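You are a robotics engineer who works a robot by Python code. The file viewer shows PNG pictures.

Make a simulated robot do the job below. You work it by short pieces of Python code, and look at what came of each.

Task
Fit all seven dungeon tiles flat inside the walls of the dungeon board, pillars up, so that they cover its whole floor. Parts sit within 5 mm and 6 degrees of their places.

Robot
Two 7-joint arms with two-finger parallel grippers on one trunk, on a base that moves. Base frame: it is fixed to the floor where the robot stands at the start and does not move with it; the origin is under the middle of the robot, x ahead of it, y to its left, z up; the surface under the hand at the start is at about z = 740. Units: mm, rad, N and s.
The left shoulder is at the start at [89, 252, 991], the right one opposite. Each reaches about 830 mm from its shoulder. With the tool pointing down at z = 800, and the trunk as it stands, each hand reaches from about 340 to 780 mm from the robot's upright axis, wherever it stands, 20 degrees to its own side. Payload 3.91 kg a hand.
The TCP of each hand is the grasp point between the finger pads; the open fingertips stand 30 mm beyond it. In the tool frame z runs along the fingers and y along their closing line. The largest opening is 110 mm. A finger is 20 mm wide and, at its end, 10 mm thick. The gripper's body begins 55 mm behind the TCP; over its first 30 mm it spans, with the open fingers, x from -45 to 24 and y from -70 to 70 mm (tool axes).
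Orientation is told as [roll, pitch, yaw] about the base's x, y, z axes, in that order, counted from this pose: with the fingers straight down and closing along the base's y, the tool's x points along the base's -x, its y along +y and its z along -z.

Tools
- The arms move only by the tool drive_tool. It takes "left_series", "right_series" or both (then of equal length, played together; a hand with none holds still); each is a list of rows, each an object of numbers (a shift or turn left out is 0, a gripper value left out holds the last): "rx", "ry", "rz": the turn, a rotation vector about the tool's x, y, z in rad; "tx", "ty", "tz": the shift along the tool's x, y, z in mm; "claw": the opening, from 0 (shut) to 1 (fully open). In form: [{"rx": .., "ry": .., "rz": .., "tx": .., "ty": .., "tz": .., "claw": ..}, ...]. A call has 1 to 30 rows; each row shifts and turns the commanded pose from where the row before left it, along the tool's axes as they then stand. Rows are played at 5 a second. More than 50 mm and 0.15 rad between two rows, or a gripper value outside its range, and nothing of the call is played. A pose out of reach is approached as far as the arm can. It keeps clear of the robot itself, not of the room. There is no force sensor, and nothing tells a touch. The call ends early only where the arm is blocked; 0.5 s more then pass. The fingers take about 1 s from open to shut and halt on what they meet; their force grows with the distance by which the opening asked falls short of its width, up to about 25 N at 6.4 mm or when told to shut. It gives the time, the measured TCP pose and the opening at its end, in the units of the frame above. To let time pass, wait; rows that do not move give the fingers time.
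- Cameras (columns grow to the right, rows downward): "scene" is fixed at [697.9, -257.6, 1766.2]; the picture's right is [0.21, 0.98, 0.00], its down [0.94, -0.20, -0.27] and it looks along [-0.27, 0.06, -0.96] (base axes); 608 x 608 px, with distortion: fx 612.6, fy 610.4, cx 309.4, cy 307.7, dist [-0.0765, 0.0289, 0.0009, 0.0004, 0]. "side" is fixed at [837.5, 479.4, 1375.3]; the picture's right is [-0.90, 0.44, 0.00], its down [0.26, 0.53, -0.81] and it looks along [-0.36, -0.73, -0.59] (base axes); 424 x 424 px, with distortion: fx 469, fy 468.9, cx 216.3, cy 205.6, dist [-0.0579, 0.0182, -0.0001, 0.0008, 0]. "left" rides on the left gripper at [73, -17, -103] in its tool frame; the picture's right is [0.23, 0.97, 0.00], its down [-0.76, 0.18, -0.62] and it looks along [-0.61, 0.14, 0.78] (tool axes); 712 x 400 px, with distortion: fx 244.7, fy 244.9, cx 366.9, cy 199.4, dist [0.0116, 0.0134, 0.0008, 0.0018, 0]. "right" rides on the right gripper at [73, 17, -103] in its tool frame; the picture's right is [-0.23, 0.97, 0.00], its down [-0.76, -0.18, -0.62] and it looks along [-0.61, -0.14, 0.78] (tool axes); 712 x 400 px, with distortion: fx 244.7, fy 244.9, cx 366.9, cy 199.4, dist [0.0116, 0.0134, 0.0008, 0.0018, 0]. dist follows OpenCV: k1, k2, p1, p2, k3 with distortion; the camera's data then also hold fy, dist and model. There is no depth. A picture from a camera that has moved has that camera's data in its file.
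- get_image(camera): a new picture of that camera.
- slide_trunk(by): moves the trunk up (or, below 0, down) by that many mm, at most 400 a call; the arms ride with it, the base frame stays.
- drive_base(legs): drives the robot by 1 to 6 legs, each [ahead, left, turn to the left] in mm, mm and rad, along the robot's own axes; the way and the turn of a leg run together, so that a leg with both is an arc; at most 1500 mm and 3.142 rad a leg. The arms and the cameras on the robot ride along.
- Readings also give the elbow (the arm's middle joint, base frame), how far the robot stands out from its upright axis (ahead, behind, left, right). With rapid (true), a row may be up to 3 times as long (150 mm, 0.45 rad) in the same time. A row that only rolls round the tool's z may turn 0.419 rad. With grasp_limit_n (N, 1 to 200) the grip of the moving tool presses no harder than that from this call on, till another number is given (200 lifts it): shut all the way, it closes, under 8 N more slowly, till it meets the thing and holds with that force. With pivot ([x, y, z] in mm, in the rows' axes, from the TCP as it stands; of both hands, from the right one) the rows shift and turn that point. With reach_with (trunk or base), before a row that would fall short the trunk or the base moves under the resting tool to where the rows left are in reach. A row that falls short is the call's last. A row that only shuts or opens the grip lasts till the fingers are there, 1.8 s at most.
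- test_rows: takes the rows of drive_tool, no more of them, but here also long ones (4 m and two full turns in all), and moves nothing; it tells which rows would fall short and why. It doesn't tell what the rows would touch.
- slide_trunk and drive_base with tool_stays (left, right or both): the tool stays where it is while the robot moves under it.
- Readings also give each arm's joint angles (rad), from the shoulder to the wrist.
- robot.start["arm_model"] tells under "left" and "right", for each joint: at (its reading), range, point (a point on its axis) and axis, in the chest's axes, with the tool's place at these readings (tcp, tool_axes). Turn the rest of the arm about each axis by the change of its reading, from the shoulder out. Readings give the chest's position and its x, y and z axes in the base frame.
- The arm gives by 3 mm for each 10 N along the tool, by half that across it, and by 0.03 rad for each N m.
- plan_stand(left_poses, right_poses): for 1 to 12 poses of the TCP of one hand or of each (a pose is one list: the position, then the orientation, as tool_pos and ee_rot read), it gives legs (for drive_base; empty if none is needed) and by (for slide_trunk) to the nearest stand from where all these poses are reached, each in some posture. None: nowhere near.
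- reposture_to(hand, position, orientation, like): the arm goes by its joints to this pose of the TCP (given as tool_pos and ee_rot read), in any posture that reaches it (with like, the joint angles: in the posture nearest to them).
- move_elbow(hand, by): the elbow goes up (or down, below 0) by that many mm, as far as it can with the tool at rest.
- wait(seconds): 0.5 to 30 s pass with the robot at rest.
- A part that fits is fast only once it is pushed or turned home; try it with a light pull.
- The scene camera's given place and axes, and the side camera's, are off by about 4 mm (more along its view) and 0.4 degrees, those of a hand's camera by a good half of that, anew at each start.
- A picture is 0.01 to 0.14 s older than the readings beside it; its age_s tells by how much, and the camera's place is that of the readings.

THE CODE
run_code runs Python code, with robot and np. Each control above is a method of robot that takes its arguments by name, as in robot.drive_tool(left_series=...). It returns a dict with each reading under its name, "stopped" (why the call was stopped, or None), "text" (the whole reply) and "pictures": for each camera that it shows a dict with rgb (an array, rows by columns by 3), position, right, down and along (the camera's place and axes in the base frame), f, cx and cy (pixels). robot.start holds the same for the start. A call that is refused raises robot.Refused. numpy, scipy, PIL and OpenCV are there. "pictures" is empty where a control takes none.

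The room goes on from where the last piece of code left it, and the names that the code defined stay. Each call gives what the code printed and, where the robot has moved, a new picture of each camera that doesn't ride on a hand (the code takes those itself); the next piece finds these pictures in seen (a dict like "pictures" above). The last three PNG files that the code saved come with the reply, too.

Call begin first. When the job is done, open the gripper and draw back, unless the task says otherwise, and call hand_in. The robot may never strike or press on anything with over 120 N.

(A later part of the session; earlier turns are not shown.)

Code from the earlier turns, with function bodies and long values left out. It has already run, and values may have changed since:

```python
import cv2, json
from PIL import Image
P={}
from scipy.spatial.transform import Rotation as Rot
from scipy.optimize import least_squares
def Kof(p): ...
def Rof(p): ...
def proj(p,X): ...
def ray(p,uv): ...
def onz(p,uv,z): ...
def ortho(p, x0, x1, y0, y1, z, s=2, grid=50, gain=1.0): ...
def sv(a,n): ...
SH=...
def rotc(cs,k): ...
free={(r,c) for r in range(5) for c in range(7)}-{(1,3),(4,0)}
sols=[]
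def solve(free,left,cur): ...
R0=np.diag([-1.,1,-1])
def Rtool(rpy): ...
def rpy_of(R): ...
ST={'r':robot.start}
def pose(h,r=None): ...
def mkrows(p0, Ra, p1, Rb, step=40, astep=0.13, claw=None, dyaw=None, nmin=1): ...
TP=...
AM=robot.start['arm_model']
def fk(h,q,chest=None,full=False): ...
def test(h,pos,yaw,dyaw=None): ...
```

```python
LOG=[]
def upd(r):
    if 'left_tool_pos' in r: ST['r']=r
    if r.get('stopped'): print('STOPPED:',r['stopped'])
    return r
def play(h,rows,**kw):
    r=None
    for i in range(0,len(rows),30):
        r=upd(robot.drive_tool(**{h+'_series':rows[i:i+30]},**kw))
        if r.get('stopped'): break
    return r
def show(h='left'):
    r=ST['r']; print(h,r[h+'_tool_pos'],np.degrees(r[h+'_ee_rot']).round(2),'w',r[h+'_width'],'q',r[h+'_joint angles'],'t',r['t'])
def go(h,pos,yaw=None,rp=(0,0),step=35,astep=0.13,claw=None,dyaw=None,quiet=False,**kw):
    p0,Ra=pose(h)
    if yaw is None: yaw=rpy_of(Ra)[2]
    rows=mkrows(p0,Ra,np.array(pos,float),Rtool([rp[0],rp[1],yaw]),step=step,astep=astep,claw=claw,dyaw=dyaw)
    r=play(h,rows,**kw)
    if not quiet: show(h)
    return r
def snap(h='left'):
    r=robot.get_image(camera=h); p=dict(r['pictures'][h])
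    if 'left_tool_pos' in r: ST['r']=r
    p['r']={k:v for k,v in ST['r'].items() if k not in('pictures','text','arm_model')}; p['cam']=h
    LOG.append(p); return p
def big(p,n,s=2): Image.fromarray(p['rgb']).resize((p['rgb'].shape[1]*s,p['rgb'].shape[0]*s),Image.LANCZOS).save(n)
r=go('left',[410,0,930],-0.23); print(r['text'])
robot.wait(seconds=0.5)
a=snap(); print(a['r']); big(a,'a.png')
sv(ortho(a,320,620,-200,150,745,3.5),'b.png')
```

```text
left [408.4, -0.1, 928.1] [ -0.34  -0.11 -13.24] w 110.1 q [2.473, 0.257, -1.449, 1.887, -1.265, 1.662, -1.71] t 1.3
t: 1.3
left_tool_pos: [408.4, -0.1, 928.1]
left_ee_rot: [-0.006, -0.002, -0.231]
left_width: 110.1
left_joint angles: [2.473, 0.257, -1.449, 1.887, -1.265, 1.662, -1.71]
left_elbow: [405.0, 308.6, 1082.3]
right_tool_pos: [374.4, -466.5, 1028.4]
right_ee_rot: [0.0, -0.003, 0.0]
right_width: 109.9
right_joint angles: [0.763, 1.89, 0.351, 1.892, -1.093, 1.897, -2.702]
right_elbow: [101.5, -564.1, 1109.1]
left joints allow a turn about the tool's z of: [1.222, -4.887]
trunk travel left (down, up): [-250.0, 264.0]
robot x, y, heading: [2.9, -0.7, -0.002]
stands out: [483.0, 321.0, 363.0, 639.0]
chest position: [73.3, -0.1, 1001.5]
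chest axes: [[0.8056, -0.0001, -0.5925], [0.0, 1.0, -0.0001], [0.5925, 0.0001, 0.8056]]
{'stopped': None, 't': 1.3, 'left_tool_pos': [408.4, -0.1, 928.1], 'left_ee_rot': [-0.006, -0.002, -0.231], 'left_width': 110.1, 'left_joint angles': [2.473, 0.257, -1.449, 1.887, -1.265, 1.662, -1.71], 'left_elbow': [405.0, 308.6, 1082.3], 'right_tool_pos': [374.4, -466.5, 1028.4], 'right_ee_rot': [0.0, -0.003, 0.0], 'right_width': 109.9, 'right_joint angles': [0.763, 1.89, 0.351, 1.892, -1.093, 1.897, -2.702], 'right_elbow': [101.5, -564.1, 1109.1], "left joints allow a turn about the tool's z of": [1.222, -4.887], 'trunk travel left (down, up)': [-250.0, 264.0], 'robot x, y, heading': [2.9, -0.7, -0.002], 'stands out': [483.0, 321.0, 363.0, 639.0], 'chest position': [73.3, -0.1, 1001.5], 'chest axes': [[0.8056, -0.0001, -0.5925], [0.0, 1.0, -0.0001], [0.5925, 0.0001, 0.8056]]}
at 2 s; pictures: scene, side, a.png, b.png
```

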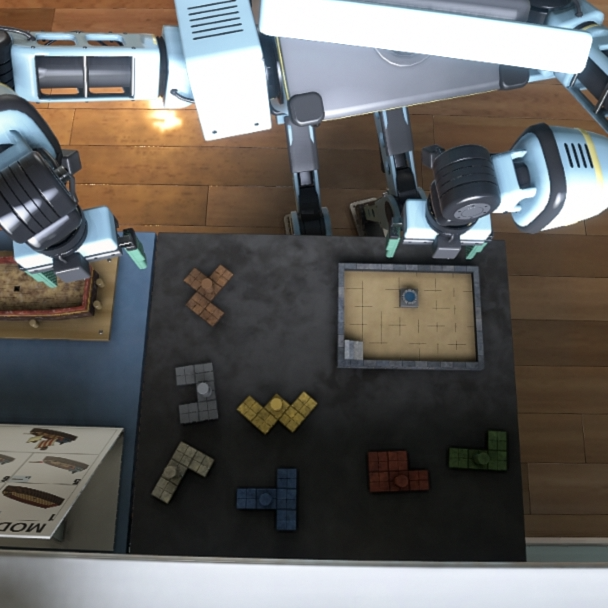

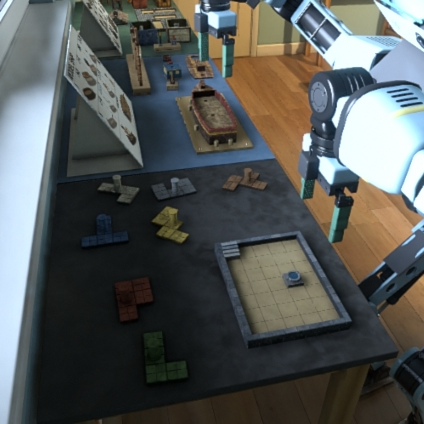

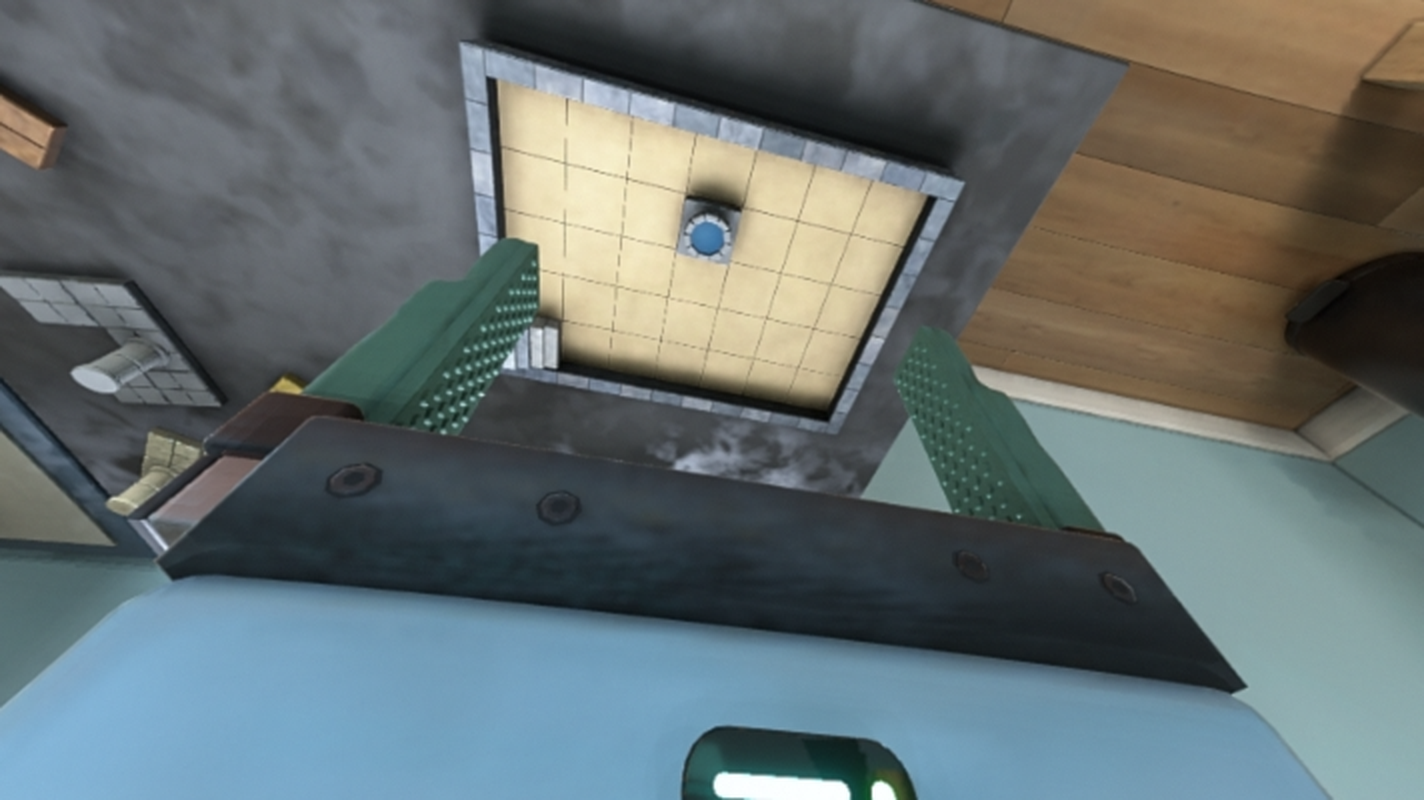

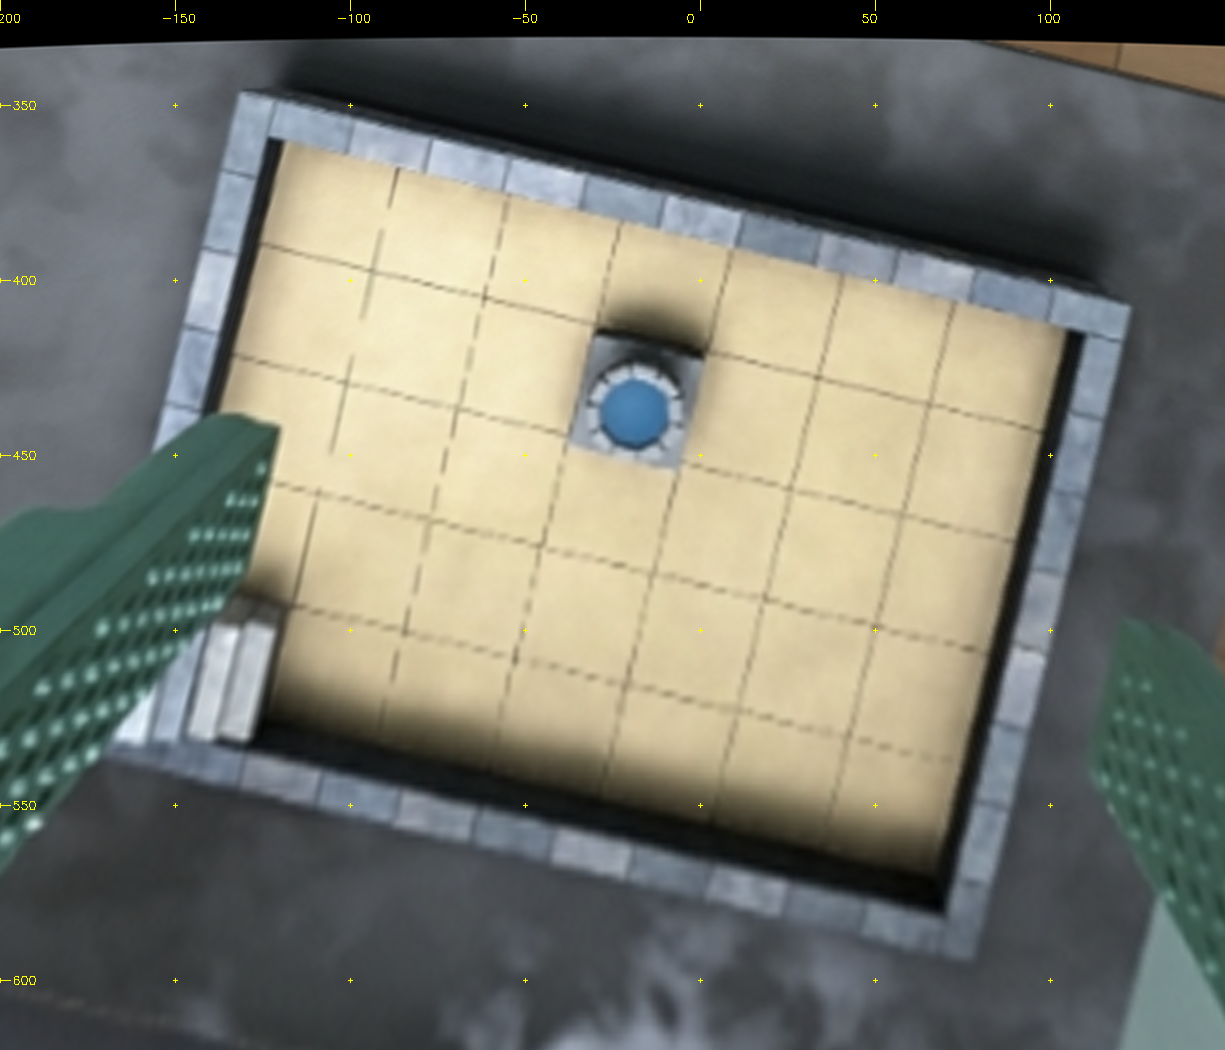

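```python
CAL=[a]
for pos,yaw in [([430,-10,870],-0.23),([450,-60,835],-0.23),([480,30,835],0.3),([450,-40,850],-1.0),([460,-30,850],0.7),([450,-40,850],1.4),([450,-40,900],1.4),([460,-20,850],2.2),([460,-20,850],2.9),([460,-20,890],3.6)]:
    y0=ST.get('yaw',-0.23)
    r=go('left',pos,yaw,dyaw=yaw-y0); ST['yaw']=yaw
    if r.get('stopped'): break
    upd(robot.wait(seconds=0.6)); p=snap(); CAL.append(p); show()
sv(np.vstack([np.hstack([p['rgb'][:300] for p in CAL[i:i+2]]) for i in range(1,len(CAL)-1,2)]),'a.png')
```

```text
left [428.8, -12.3, 871.7] [  0.34   0.06 -13.24] w 110.1 q [2.414, 0.22, -1.548, 1.834, -1.361, 1.588, -1.754] t 2.7
left [429.1, -12.2, 871.5] [  0.23  -0.06 -13.24] w 110.1 q [2.414, 0.222, -1.548, 1.836, -1.363, 1.588, -1.752] t 3.3
left [450.5, -59.0, 835.0] [  0.34   0.06 -13.12] w 110.1 q [2.347, 0.073, -1.625, 1.648, -1.431, 1.522, -1.803] t 4.1
left [450.4, -59.1, 834.8] [  0.23  -0.06 -13.24] w 110.1 q [2.347, 0.075, -1.625, 1.651, -1.433, 1.52, -1.803] t 4.7
left [482.9, 31.5, 833.7] [-0.17  0.23 17.3 ] w 110.1 q [2.351, 0.33, -1.646, 1.772, -1.435, 1.513, -1.407] t 6.1
left [482.8, 31.5, 833.7] [-0.11  0.11 17.25] w 110.1 q [2.351, 0.33, -1.646, 1.77, -1.435, 1.513, -1.408] t 6.7
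left [448.6, -40.1, 850.6] [ -0.11   0.34 -57.3 ] w 110.1 q [2.327, 0.133, -1.557, 1.709, -1.442, 1.588, -2.566] t 9.3
left [449.1, -40.3, 851.1] [ -0.11   0.34 -57.18] w 110.1 q [2.328, 0.133, -1.555, 1.707, -1.44, 1.588, -2.566] t 9.9
left [461.9, -31.1, 850.8] [-0.11 -0.11 39.94] w 110.1 q [2.409, 0.159, -1.639, 1.695, -1.379, 1.51, -0.922] t 13.1
left [461.6, -31.3, 850.8] [-0.11 -0.11 39.76] w 110.1 q [2.409, 0.159, -1.639, 1.695, -1.379, 1.51, -0.923] t 13.7
left [448.9, -37.3, 849.9] [-6.000e-02  2.900e-01  8.033e+01] w 110.1 q [2.445, 0.136, -1.677, 1.714, -1.344, 1.463, -0.185] t 15.4
left [448.9, -37.3, 850.0] [-6.000e-02  2.900e-01  8.044e+01] w 110.1 q [2.445, 0.136, -1.677, 1.714, -1.344, 1.463, -0.183] t 16.0
left [450.1, -40.7, 902.2] [-6.000e-02  2.900e-01  8.044e+01] w 110.1 q [2.512, 0.131, -1.604, 1.667, -1.265, 1.546, -0.209] t 16.7
left [450.4, -41.2, 900.7] [-6.000e-02  2.900e-01  8.044e+01] w 110.1 q [2.512, 0.131, -1.604, 1.667, -1.267, 1.546, -0.209] t 17.3
left [460.1, -20.9, 849.8] [ 6.0000e-02 -2.9000e-01  1.2571e+02] w 110.1 q [2.48, 0.173, -1.756, 1.717, -1.309, 1.407, 0.55] t 19.2
left [460.6, -20.7, 849.8] [-6.0000e-02 -4.6000e-01  1.2559e+02] w 110.1 q [2.48, 0.173, -1.754, 1.717, -1.309, 1.408, 0.548] t 19.8
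left [459.7, -19.7, 850.0] [-3.4000e-01  1.1000e-01  1.6673e+02] w 110.1 q [2.522, 0.171, -1.798, 1.73, -1.279, 1.363, 1.258] t 21.3
left [459.7, -19.7, 850.0] [-1.100e-01  0.000e+00  1.665e+02] w 110.1 q [2.522, 0.171, -1.798, 1.73, -1.279, 1.363, 1.255] t 21.9
left [459.2, -20.1, 889.9] [ 1.700e-01  1.100e-01 -1.535e+02] w 110.1 q [2.648, 0.164, -1.817, 1.705, -1.148, 1.36, 1.901] t 23.4
left [459.2, -20.0, 889.4] [ 1.7000e-01  6.0000e-02 -1.5378e+02] w 110.1 q [2.646, 0.164, -1.817, 1.705, -1.15, 1.36, 1.899] t 24.0
at 24 s; pictures: scene, side, a.png
```

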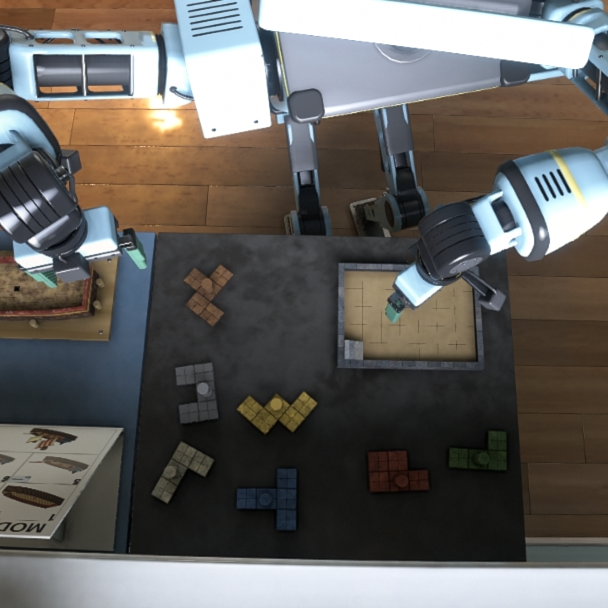

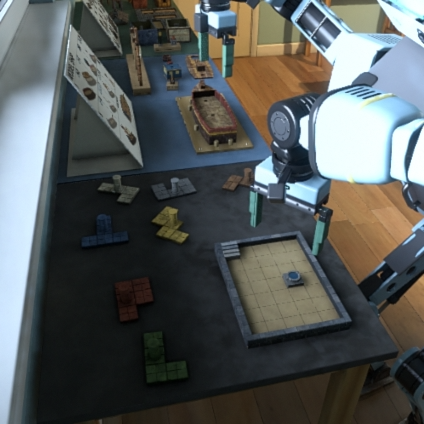

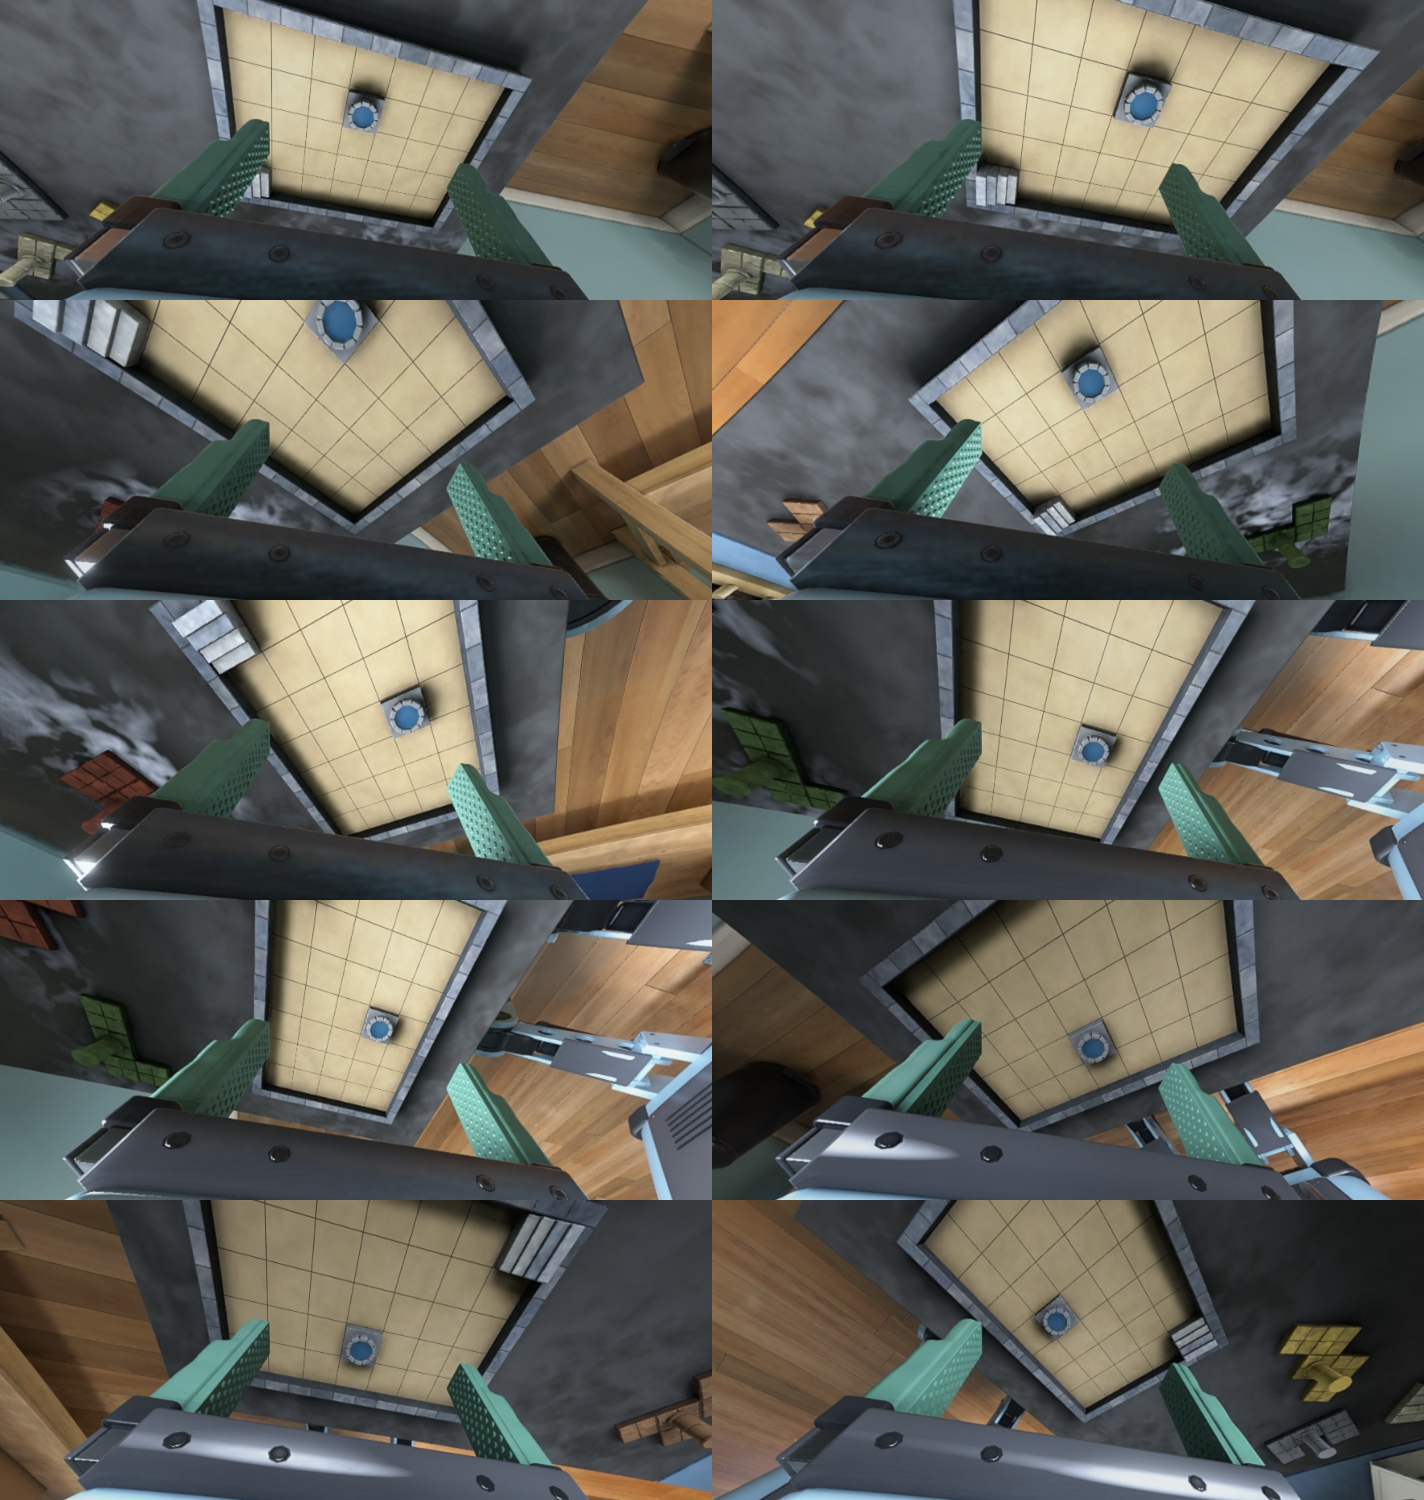

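```python
from scipy.ndimage import map_coordinates, gaussian_filter1d
def T4(R,t):
    T=np.eye(4); T[:3,:3]=R; T[:3,3]=t; return T
def V2T(v): return T4(Rot.from_rotvec(v[3:6]).as_matrix(),v[:3])
def T2V(T): return np.r_[T[:3,3],Rot.from_matrix(T[:3,:3]).as_rotvec()]
inv=np.linalg.inv
def Tcam(p): return T4(Rof(p).T,p['position'])      # camera -> base, as given
def withT(p,T):
    q=dict(p); q['position']=T[:3,3].copy(); q['right'],q['down'],q['along']=T[:3,0],T[:3,1],T[:3,2]; return q
def Txy(x,y,z,th): return T4(Rot.from_rotvec([0,0,th]).as_matrix(),[x,y,z])
def ap(T,X): return np.asarray(X,float)@T[:3,:3].T+T[:3,3]
def samp(img,uv):
    if img.ndim==2: return map_coordinates(img,[uv[...,1],uv[...,0]],order=3,mode='nearest')
    return np.stack([map_coordinates(img[...,k],[uv[...,1],uv[...,0]],order=1,mode='nearest') for k in range(3)],-1)
CS=32.
def gridsamples(cs=CS):
    S=[]
    for i in range(1,5):
        for j in range(7):
            if {(i-1,j),(i,j)}&{(1,3),(4,0)}: continue
            for f in(0.27,0.5,0.73): S.append(((i-2.5)*cs,(j-3.5+f)*cs,0, 0,1,0))
    for j in range(1,7):
        for i in range(5):
            if {(i,j-1),(i,j)}&{(1,3),(4,0)}: continue
            for f in(0.27,0.5,0.73): S.append(((i-2.5+f)*cs,(j-3.5)*cs,0, 1,0,0))
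    return np.array(S,float)
def findlines(p,Tc,W=4.0):
    # Tc: camera -> board
    q=withT(p,Tc); S=gridsamples(); X=S[:,:3]; D=S[:,3:]; N=np.c_[-D[:,1],D[:,0],D[:,2]]
    rgb=p['rgb'].astype(float); g=rgb.mean(2)
    ts=np.arange(-W-2.5,W+2.51,0.1); al=np.linspace(-3.5,3.5,9)
    PT=X[:,None,None]+N[:,None,None]*ts[None,:,None,None]+D[:,None,None]*al[None,None,:,None]
    uv=proj(q,PT); ok=(uv[...,0]>1).all((1,2))&(uv[...,0]<g.shape[1]-2).all((1,2))&(uv[...,1]>1).all((1,2))&(uv[...,1]<g.shape[0]-2).all((1,2))
    pr=samp(g,uv).mean(2); col=samp(rgb,uv[:,::10]); out=[]
    for k in np.where(ok)[0]:
        c=col[k].reshape(-1,3)
        if not((c[:,0]>c[:,2]*1.08).all() and (c[:,0]>0.97*c[:,1]).all() and c.mean(1).min()>55 and (c[:,1]>0.8*c[:,0]).all() and (c[:,2]>0.55*c[:,0]).all()): continue
        f=gaussian_filter1d(pr[k],3,mode='nearest'); v=(f[:-50]+f[50:])/2-f[25:-25]
        i=v.argmax()
        if i in(0,len(v)-1) or v[i]<5 or abs(f[i]-f[i+50])>2.0*v[i]: continue
        t=ts[25+i]+0.1*0.5*(v[i-1]-v[i+1])/(v[i-1]-2*v[i]+v[i+1])
        out.append(np.r_[X[k],D[k],proj(q,X[k]+N[k]*t)])
    return np.array(out)
def lineres(q,O,T=np.eye(4)):
    a=proj(q,ap(T,O[:,:3])); b=proj(q,ap(T,O[:,:3]+O[:,3:6]*0.5)); d=b-a; d/=np.linalg.norm(d,axis=1,keepdims=True)+1e-12
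    e=O[:,6:8]-a; return e[:,0]*d[:,1]-e[:,1]*d[:,0]
def fitgrid(p,Tc):
    for W in(7,3,1.5):
        O=findlines(p,Tc,W)
        s=least_squares(lambda v:lineres(withT(p,Tc@V2T(v)),O),np.zeros(6),loss='soft_l1',f_scale=0.2,x_scale=[1,1,1,.005,.005,.005])
        Tc=Tc@V2T(s.x)
    return Tc,O,s.fun
TB=Txy(467.5,-25.5,745,np.radians(-13))
FIT=[]
for p in CAL:
    Tc,O,res=fitgrid(p,inv(TB)@Tcam(p)); FIT.append((Tc,O))
    Tb=Tcam(p)@inv(Tc); print(len(O),np.median(abs(res)).round(3),res.std().round(3),Tb[:3,3].round(1),np.degrees(Rot.from_matrix(Tb[:3,:3]).as_euler('xyz')).round(2))
def hres(v):
    X=V2T(v[:6]); Tb=Txy(*v[6:10]); sc=v[10]; out=[]
    for Tc,p in zip([f[0] for f in FIT],CAL):
        Tc=Tc.copy(); Tc[:3,3]*=sc
        E=Tcam(p)@X@inv(Tc); e=T2V(inv(Tb)@E); out+=list(e[:3])+list(e[3:]*200)
    return np.array(out)
s=least_squares(hres,np.r_[np.zeros(6),467.5,-25.5,745,np.radians(-13),1]); print(s.x.round(4)); print(s.fun.reshape(-1,6).round(2))
```

```text
153 0.077 0.116 [461.3 -25.  751. ] [ -0.3   -0.02 -13.6 ]
145 0.06 0.1 [463.  -22.1 751.9] [ -0.25   0.06 -13.52]
133 0.043 0.064 [462.  -22.6 753.7] [ -0.31  -0.04 -13.48]
99 0.027 0.038 [462.9 -23.2 751.2] [ -0.12  -0.13 -13.49]
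134 0.019 0.035 [461.2 -20.6 752.2] [ -0.18   0.22 -13.53]
129 0.024 0.039 [464.1 -23.6 752.5] [ -0.12  -0.27 -13.64]
140 0.049 0.071 [466.7 -23.8 752.2] [ 1.000e-02 -2.800e-01 -1.363e+01]
145 0.042 0.073 [466.7 -25.8 752.1] [ -0.    -0.35 -13.67]
134 0.019 0.035 [468.8 -23.5 751.9] [  0.08  -0.2  -13.58]
131 0.046 0.076 [468.6 -20.8 752. ] [  0.23  -0.09 -13.6 ]
130 0.027 0.035 [465.5 -18.7 751.9] [  0.21   0.2  -13.45]
[-2.881000e-01  2.898020e+01 -3.141260e+01 -1.300000e-03  8.400000e-03
 -3.500000e-03  4.649632e+02 -2.156660e+01  7.957270e+02 -2.287000e-01
  9.956000e-01]
[[-0.36 -1.24 -0.81 -0.14 -0.11 -0.15]
 [ 0.74  1.09 -0.15  0.06  0.14  0.16]
 [-0.49 -0.16  1.69 -0.16 -0.21  0.3 ]
 [ 0.35  1.12 -1.2   0.4  -0.04  0.25]
 [-0.68 -0.54  0.23  0.01  0.08  0.13]
 [-0.51  1.    0.42  0.16 -0.25 -0.27]
 [ 0.    0.91  0.03  0.03 -0.04 -0.22]
 [ 0.21 -1.05  0.11 -0.01 -0.29 -0.39]
 [ 1.1  -0.65 -0.2  -0.38 -0.07 -0.06]
 [ 0.61 -0.29 -0.12 -0.11 -0.24 -0.15]
 [-0.98 -0.19 -0.01 -0.02  0.14  0.4 ]]
at 24 s; pictures: none, as the robot has not moved
```

```python
def hres2(v): return np.r_[hres(np.r_[v,1.0]),v[:3]/2.5*0.7]
s=least_squares(hres2,np.r_[np.zeros(6),467.5,-25.5,745,np.radians(-13)]); print(s.x.round(4)); print(s.fun[:-3].reshape(-1,6).round(2))
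XL=V2T(s.x[:6]); TB=Txy(*s.x[6:10])
def Ttool(r,h='left'): p,R=pose(h,r); return T4(R,p)
TCs=[inv(Ttool(p['r']))@Tcam(p)@XL for p in CAL]
print([T[:3,3].round(1) for T in TCs])
TC=T4(Rot.from_matrix([T[:3,:3] for T in TCs]).mean().as_matrix(),np.mean([T[:3,3] for T in TCs],0)); print(TC.round(4))
ims=[]
for k in (2,4,5,9):
    q=withT(CAL[k],FIT[k][0]); ims.append(ortho(q,-105,105,-135,135,12,2.8,grid=0))
sv(np.vstack([np.hstack(ims[:2]),np.hstack(ims[2:])]),'a.png')
```

```text
[-3.509000e-01  2.175200e+00  1.585100e+00 -1.400000e-03  9.000000e-03
 -4.200000e-03  4.650173e+02 -2.155790e+01  7.522675e+02 -2.278000e-01]
[[-0.1  -1.45 -1.09 -0.14 -0.13 -0.15]
 [ 0.83  1.31 -0.17  0.06  0.12  0.16]
 [-0.44  0.13  1.83 -0.16 -0.23  0.3 ]
 [ 0.22  0.71 -1.07  0.41 -0.06  0.25]
 [-0.94 -0.35  0.29  0.    0.06  0.13]
 [-0.42  0.98  0.49  0.18 -0.26 -0.27]
 [-0.01  0.84  0.09  0.05 -0.03 -0.22]
 [ 0.2  -1.12 -0.05  0.01 -0.28 -0.39]
 [ 0.9  -0.58 -0.13 -0.37 -0.05 -0.06]
 [ 0.72 -0.2  -0.06 -0.12 -0.22 -0.15]
 [-0.96 -0.27 -0.12 -0.03  0.16  0.4 ]]
[array([  71.3,  -18.7, -102.3]), array([  68.1,  -15.7, -103.2]), array([  70. ,  -16.9, -104.6]), array([  71.4,  -16.5, -102.2]), array([  71.1,  -18.6, -102.9]), array([  69.4,  -14.7, -103.2]), array([  70.9,  -17.1, -102.9]), array([  70.9,  -16.3, -103.4]), array([  69.6,  -17.1, -102.6]), array([  69.3,  -16.9, -102.6]), array([  69. ,  -17.6, -103. ])]
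[[ 2.363000e-01 -7.592000e-01 -6.065000e-01  7.008680e+01]
 [ 9.717000e-01  1.817000e-01  1.511000e-01 -1.691550e+01]
 [-4.500000e-03 -6.250000e-01  7.806000e-01 -1.029923e+02]
 [ 0.000000e+00  0.000000e+00  0.000000e+00  1.000000e+00]]
at 24 s; pictures: a.png
```

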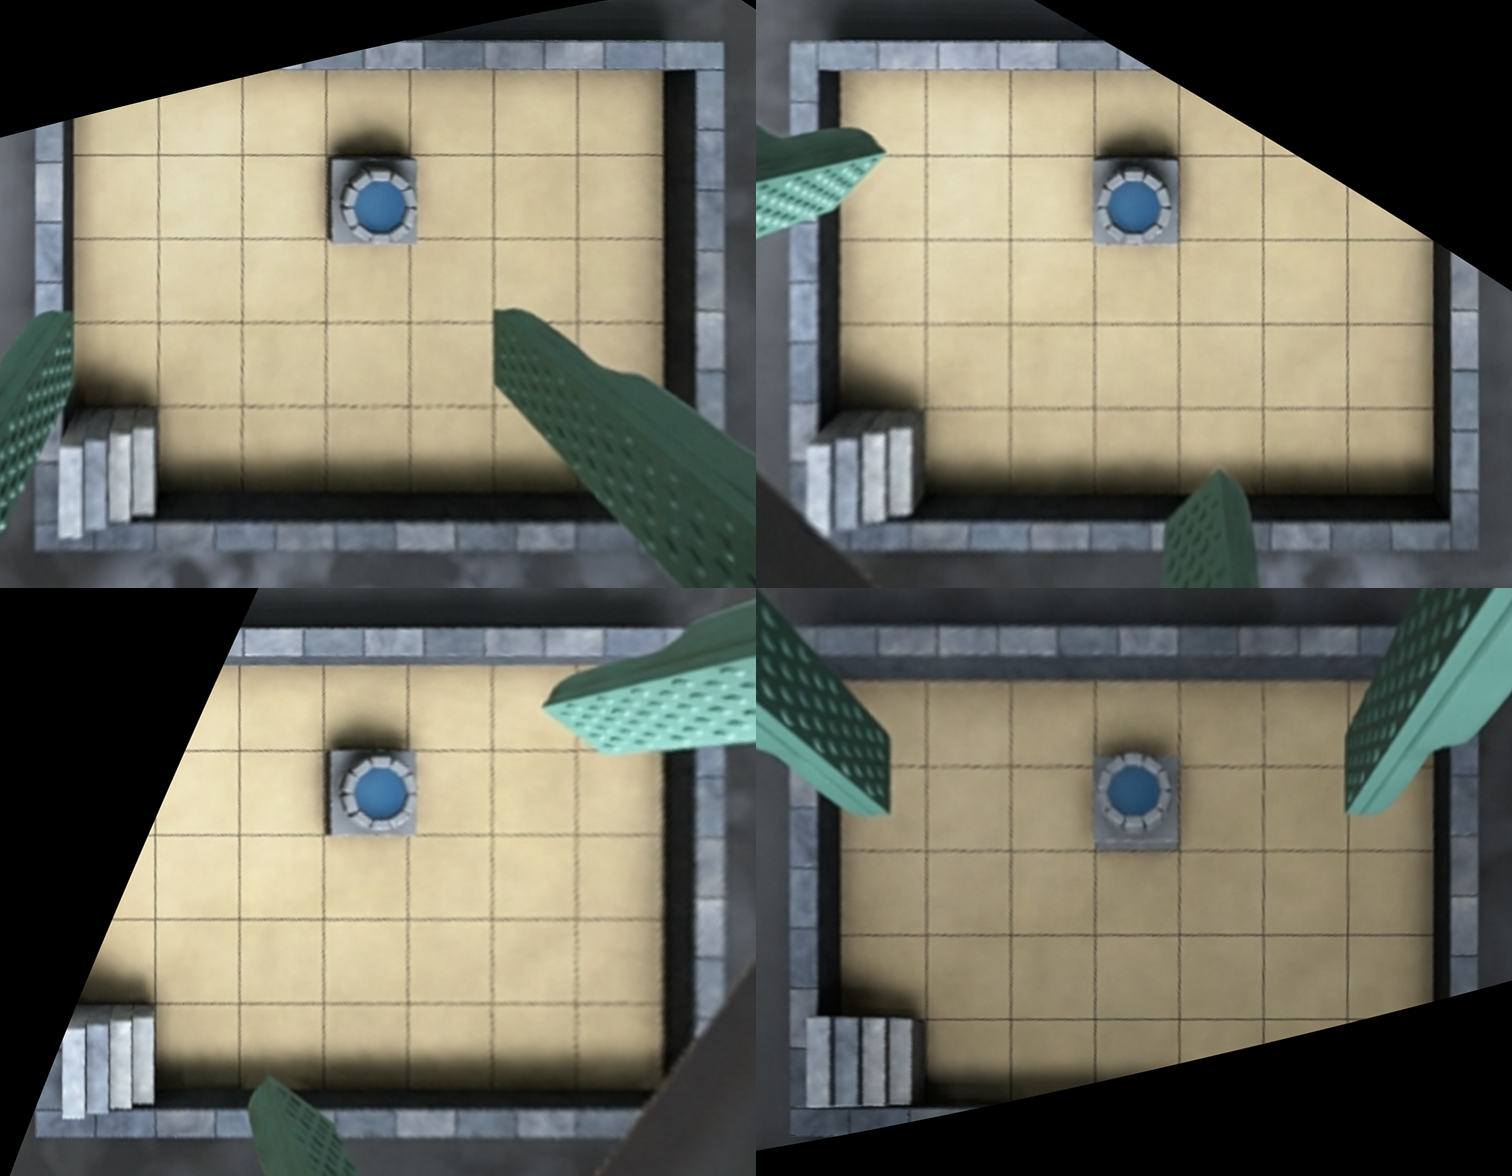

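```python
def hres3(v):
    X=TC@V2T(v[:6]); Tb=Txy(*v[6:10]); out=[]
    for (Tc,_),p in zip(FIT,CAL):
        E=Ttool(p['r'])@X@inv(Tc); e=T2V(inv(Tb)@E); out+=list(e[:3])+list(e[3:]*200)
    return np.r_[out,(X[:3,3]-[73,-17,-103])/2.5*0.7]
s3=least_squares(hres3,np.r_[np.zeros(6),465,-21.5,752,-0.228]); print(s3.x.round(4)); print(s3.fun[:-3].reshape(-1,6).round(2)); print((TC@V2T(s3.x[:6])).round(4))
import matplotlib; matplotlib.use('Agg'); import matplotlib.pyplot as plt
fig,ax=plt.subplots(3,2,figsize=(14,11)); ax=ax.ravel()
def prof(k,X0,N,D,z,W=4,L=8):
    q=withT(CAL[k],FIT[k][0]); ts=np.arange(-W,W,0.05); al=np.linspace(-L,L,21)
    X=np.r_[X0,z]+np.r_[N,0]*ts[:,None,None]+np.r_[D,0]*al[None,:,None]
    uv=proj(q,X)
    if uv.min()<0: return ts,ts*np.nan
    return ts,samp(CAL[k]['rgb'].astype(float).mean(2),uv).mean(1)
for a_,(nm,X0,N,D,z) in zip(ax,[('right top',(-30,112),(0,1),(1,0),12),('right floor',(-30,112),(0,1),(1,0),0),('left top',(-40,-112),(0,-1),(1,0),12),('left floor',(-40,-112),(0,-1),(1,0),0),('far top',(80,0),(1,0),(0,1),12),('near top',(-80,60),(-1,0),(0,1),12)]):
    for k in range(len(CAL)): a_.plot(*prof(k,X0,N,D,z),label=str(k))
    a_.set_title(nm); a_.grid()
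ax[0].legend(); plt.tight_layout(); plt.savefig('a.png',dpi=90); plt.close()
```

```text
[ 7.363000e-01 -5.500000e-03  1.794000e-01 -1.000000e-04 -7.500000e-03
  9.800000e-03  4.656646e+02 -2.183660e+01  7.521352e+02 -2.401000e-01]
[[ 0.68 -0.6  -0.25 -0.24 -0.32 -0.22]
 [-1.47 -0.7  -0.26 -0.04 -0.05 -0.24]
 [-0.92  0.2   0.15  0.12  0.25 -0.1 ]
 [ 0.62  1.25 -0.27  0.53 -0.29  0.26]
 [ 0.49  0.18  0.29  0.21  0.09  0.23]
 [ 0.25 -0.53  0.29  0.41 -0.02 -0.22]
 [-0.5   1.33 -0.04 -0.32 -0.2  -0.06]
 [ 0.48 -0.56 -0.66 -0.32 -0.42 -0.07]
 [ 0.2  -0.14  0.45  0.29  0.19 -0.06]
 [ 0.21 -0.39  0.51 -0.34  0.24  0.26]
 [-0.05 -0.02 -0.22 -0.06 -0.33  0.21]]
[[ 2.243000e-01 -7.614000e-01 -6.083000e-01  7.015620e+01]
 [ 9.745000e-01  1.722000e-01  1.438000e-01 -1.617390e+01]
 [-4.700000e-03 -6.250000e-01  7.806000e-01 -1.028521e+02]
 [ 0.000000e+00  0.000000e+00  0.000000e+00  1.000000e+00]]
Traceback (most recent call last):
  File "code10", line 8, in <module>
    import matplotlib; matplotlib.use('Agg'); import matplotlib.pyplot as plt
    ^^^^^^^^^^^^^^^^^
ModuleNotFoundError: No module named 'matplotlib'
at 24 s; pictures: none, as the robot has not moved
```

```python
TCN=np.eye(4); TCN[:3,3]=[73,-17,-103]
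TCN[:3,:3]=Rot.from_matrix([(inv(Ttool(p['r']))@Tcam(p))[:3,:3] for p in CAL]).mean().as_matrix()
def avgT(Ts): return T4(Rot.from_matrix([T[:3,:3] for T in Ts]).mean().as_matrix(),np.mean([T[:3,3] for T in Ts],0))
def toolT(p): return avgT([Ttool(p['r']),Tcam(p)@inv(TCN)])
def hres4(v):
    X=TCN@V2T(v[:6]); Tb=Txy(*v[6:10]); out=[]
    for (Tc,_),p in zip(FIT,CAL):
        e=T2V(inv(Tb)@toolT(p)@X@inv(Tc)); out+=list(e[:3])+list(e[3:]*300)
    return np.r_[out,v[:3]/2*0.5,v[3:6]/0.004*0.5]
s4=least_squares(hres4,np.r_[np.zeros(6),465,-21.5,752,-0.228]); print(s4.x.round(4)); print(s4.fun[:-6].reshape(-1,6).std(0).round(2))
TC=TCN@V2T(s4.x[:6]); TB=Txy(*s4.x[6:10]); print(TC.round(4))
def prof(k,X0,N,D,z,W=3,L=8):
    q=withT(CAL[k],FIT[k][0]); ts=np.arange(-W,W,0.05); al=np.linspace(-L,L,21)
    X=np.r_[X0,z]+np.r_[N,0]*ts[:,None,None]+np.r_[D,0]*al[None,:,None]
    uv=proj(q,X)
    if uv.min()<0: return np.nan
    f=samp(CAL[k]['rgb'].astype(float).mean(2),uv).mean(1); g=abs(np.gradient(gaussian_filter1d(f,2)))
    return ts[g.argmax()]
for (nm,X0,N,D,z) in [('right top',(-30,112),(0,1),(1,0),12),('right floor',(-30,112),(0,1),(1,0),0),('left top',(-40,-112),(0,-1),(1,0),12),('left floor',(-40,-112),(0,-1),(1,0),0),('far top',(80,0),(1,0),(0,1),12),('near top',(-80,60),(-1,0),(0,1),12),('near floor',(-80,60),(-1,0),(0,1),0),
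   ('well near',(-48,0),(-1,0),(0,1),0),('well far',(-16,0),(1,0),(0,1),0),('well left',(-32,-16),(0,-1),(1,0),0),('well right',(-32,16),(0,1),(1,0),0)]:
    print(nm.ljust(12),np.round([prof(k,X0,N,D,z) for k in range(len(CAL))],2))
print([f[0][:3,3].round(0) for f in FIT])
```

```text
[ 4.590000e-02  2.217200e+00  1.800000e+00 -1.300000e-03  4.200000e-03
  1.900000e-03  4.653419e+02 -2.171860e+01  7.521816e+02 -2.356000e-01]
[0.39 0.64 0.47 0.3  0.2  0.28]
[[ 2.287000e-01 -7.607000e-01 -6.075000e-01  7.022960e+01]
 [ 9.735000e-01  1.758000e-01  1.464000e-01 -1.630530e+01]
 [-4.600000e-03 -6.249000e-01  7.807000e-01 -1.029766e+02]
 [ 0.000000e+00  0.000000e+00  0.000000e+00  1.000000e+00]]
right top    [ 0.85  1.05  1.5   1.     nan  1.45 -2.15  1.2   1.15  0.95   nan]
right floor  [0.75 0.7  0.7  0.55  nan 0.75 0.7  0.75 0.7  0.45  nan]
left top     [ 0.75  0.8   0.7    nan  1.6    nan   nan   nan  1.   -1.3   1.15]
left floor   [ 0.45  0.4   0.4    nan -0.1    nan   nan   nan  0.55 -2.4   0.75]
far top      [ 1.2   1.35  1.5  -0.9   1.45  1.15  0.9   0.85   nan   nan  0.8 ]
near top     [-0.   -0.05  0.75  0.85   nan -2.4   0.85  0.85  1.1   1.2   0.95]
near floor   [-2.3  -1.45  0.45  0.45   nan  0.55  0.55  0.55  0.45  0.45  0.45]
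well near    [-2.3   0.55 -1.45   nan -0.7  -2.5   0.55 -0.1  -0.2   2.5   1.7 ]
well far     [-0.4  -0.55 -1.75  0.6  -2.3  -0.35 -0.7  -0.7   0.55  0.55  0.6 ]
well left    [ 0.55  0.55 -2.05   nan  0.8  -2.6  -2.8  -2.5  -1.25  1.2   2.1 ]
well right   [ 0.4   0.65  2.7   0.5   0.5  -0.35  0.65 -1.2   1.65  0.55 -1.7 ]
[array([-131.,   -9.,  279.]), array([-106.,  -16.,  222.]), array([-75., -57., 185.]), array([-48.,   5., 185.]), array([-74.,  14., 202.]), array([-31., -75., 201.]), array([  9., -89., 201.]), array([ 11., -91., 252.]), array([ 59., -34., 200.]), array([ 63.,  17., 200.]), array([ 37.,  58., 240.])]
at 24 s; pictures: none, as the robot has not moved
```

```python
for z in (0,100,300,500):
    print(z,onz(P['scene'],[(308,228),(405,215),(370,215),(305,150),(395,150)],z).round(0).tolist())
r=go('left',[430,-20,1000],np.pi,dyaw=np.pi-3.6); ST['yaw']=np.pi
upd(robot.wait(seconds=0.6)); p=snap(); big(p,'a.png')
r=go('left',[430,-20,1000],1.7,dyaw=1.7-np.pi); ST['yaw']=1.7
upd(robot.wait(seconds=0.6)); p2=snap(); big(p2,'b.png')
sv(cv2.resize(seen['side']['rgb'][200:424,250:424],None,fx=4,fy=4,interpolation=cv2.INTER_CUBIC),'c.png')
```

```text
0 [[-49.0, -104.0, 0.0], [-30.0, 203.0, 0.0], [-52.0, 95.0, 0.0], [-321.0, -57.0, -0.0], [-261.0, 230.0, 0.0]]
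100 [[-7.0, -113.0, 100.0], [11.0, 177.0, 100.0], [-10.0, 75.0, 100.0], [-264.0, -68.0, 100.0], [-207.0, 203.0, 100.0]]
300 [[78.0, -130.0, 300.0], [94.0, 125.0, 300.0], [75.0, 35.0, 300.0], [-148.0, -91.0, 300.0], [-99.0, 147.0, 300.0]]
500 [[163.0, -148.0, 500.0], [176.0, 73.0, 500.0], [160.0, -4.0, 500.0], [-33.0, -114.0, 500.0], [10.0, 92.0, 500.0]]
left [430.1, -20.5, 1000.7] [ 2.9000e-01  6.0000e-02 -1.8002e+02] w 110.1 q [2.712, 0.183, -1.567, 1.658, -1.061, 1.616, 1.489] t 25.2
left [431.3, -20.3, 1000.5] [ 0.11 -0.23 97.4 ] w 110.1 q [2.557, 0.166, -1.386, 1.648, -1.189, 1.778, 0.112] t 28.6
at 29 s; pictures: scene, side, a.png, b.png, c.png
```

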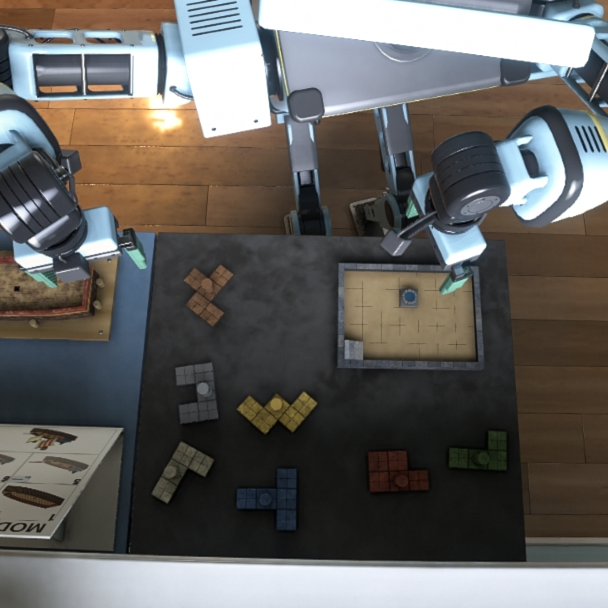

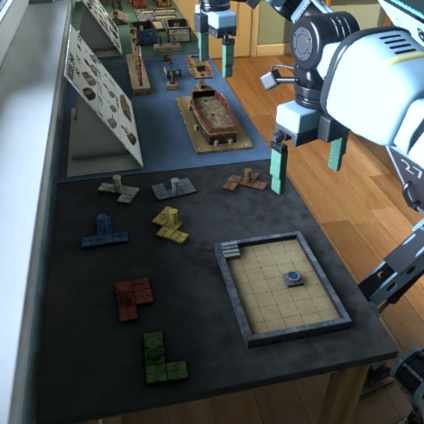

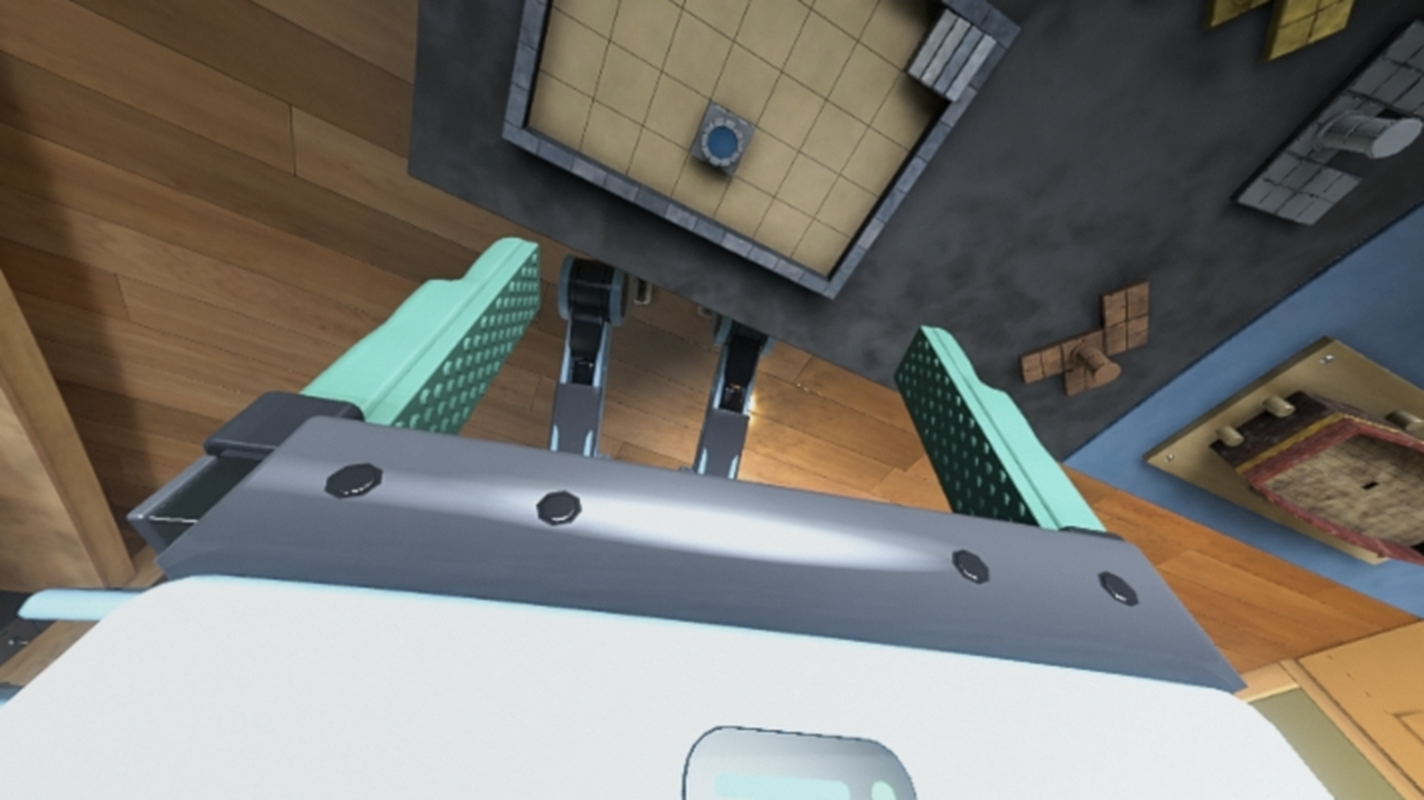

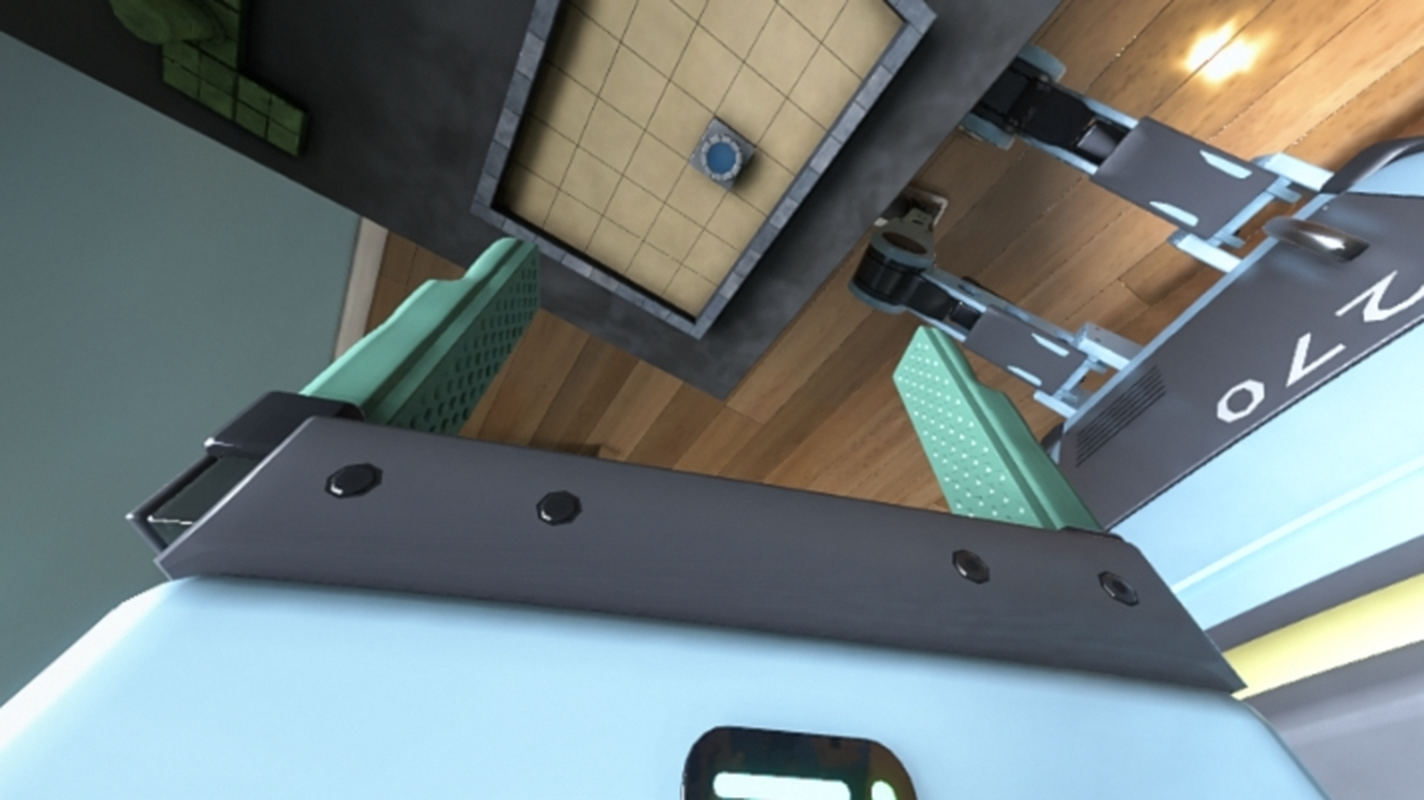

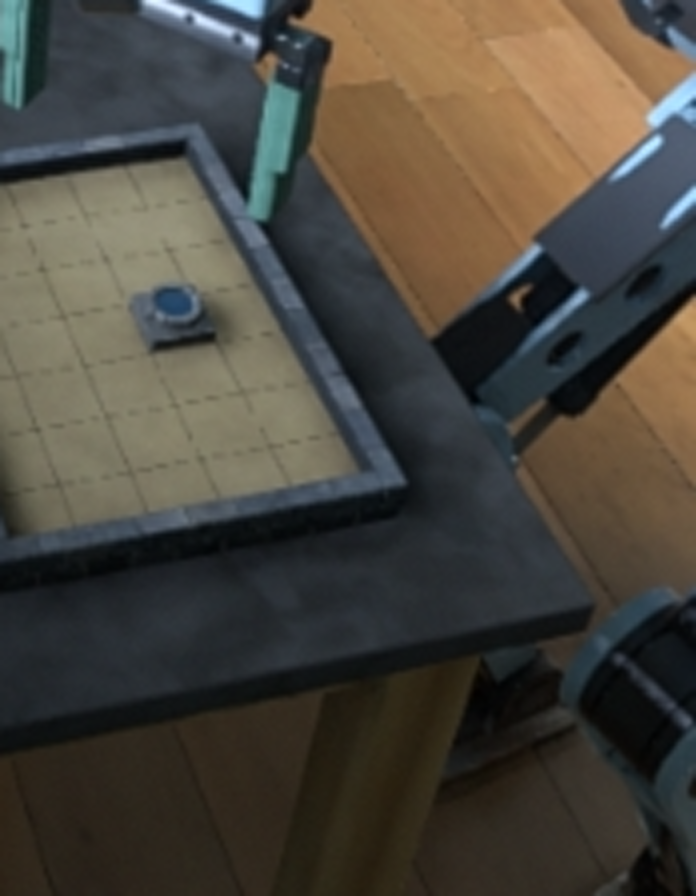

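```python
sc=P['scene'];sd=P['side']
sv(cv2.resize((255*(sd['rgb'][:,:140]/255.)**0.7).astype(np.uint8),None,fx=3,fy=3,interpolation=cv2.INTER_CUBIC),'a.png')
sv(cv2.resize((255*(sc['rgb'][500:]/255.)**0.7).astype(np.uint8),None,fx=2.4,fy=2.4,interpolation=cv2.INTER_CUBIC),'b.png')
n_=np.array([np.cos(-0.21),np.sin(-0.21),0])
for z in(750,800,850,900,950,1000):
    print(z,(onz(sc,[(130,553),(520,562)],z)@n_).round(0),(onz(sd,[(68,50),(50,180),(25,400)],z)@n_).round(0),(onz(sd,[(55,183),(38,420)],z)@n_).round(0))
print({k:round(float(np.r_[v[:2],0]@n_)) for k,v in TP.items()})
```

```text
750 [850. 862.] [848. 882. 899.] [870. 879.]
800 [844. 856.] [838. 869. 884.] [858. 866.]
850 [838. 850.] [828. 856. 870.] [846. 853.]
900 [833. 844.] [817. 843. 856.] [834. 840.]
950 [827. 838.] [807. 830. 841.] [822. 828.]
1000 [822. 831.] [797. 817. 827.] [810. 815.]
{'U': 589, 'T': 765, 'P': 735, 'G': 701, 'B': 724, 'W': 618, 'F': 410}
at 29 s; pictures: a.png, b.png
```

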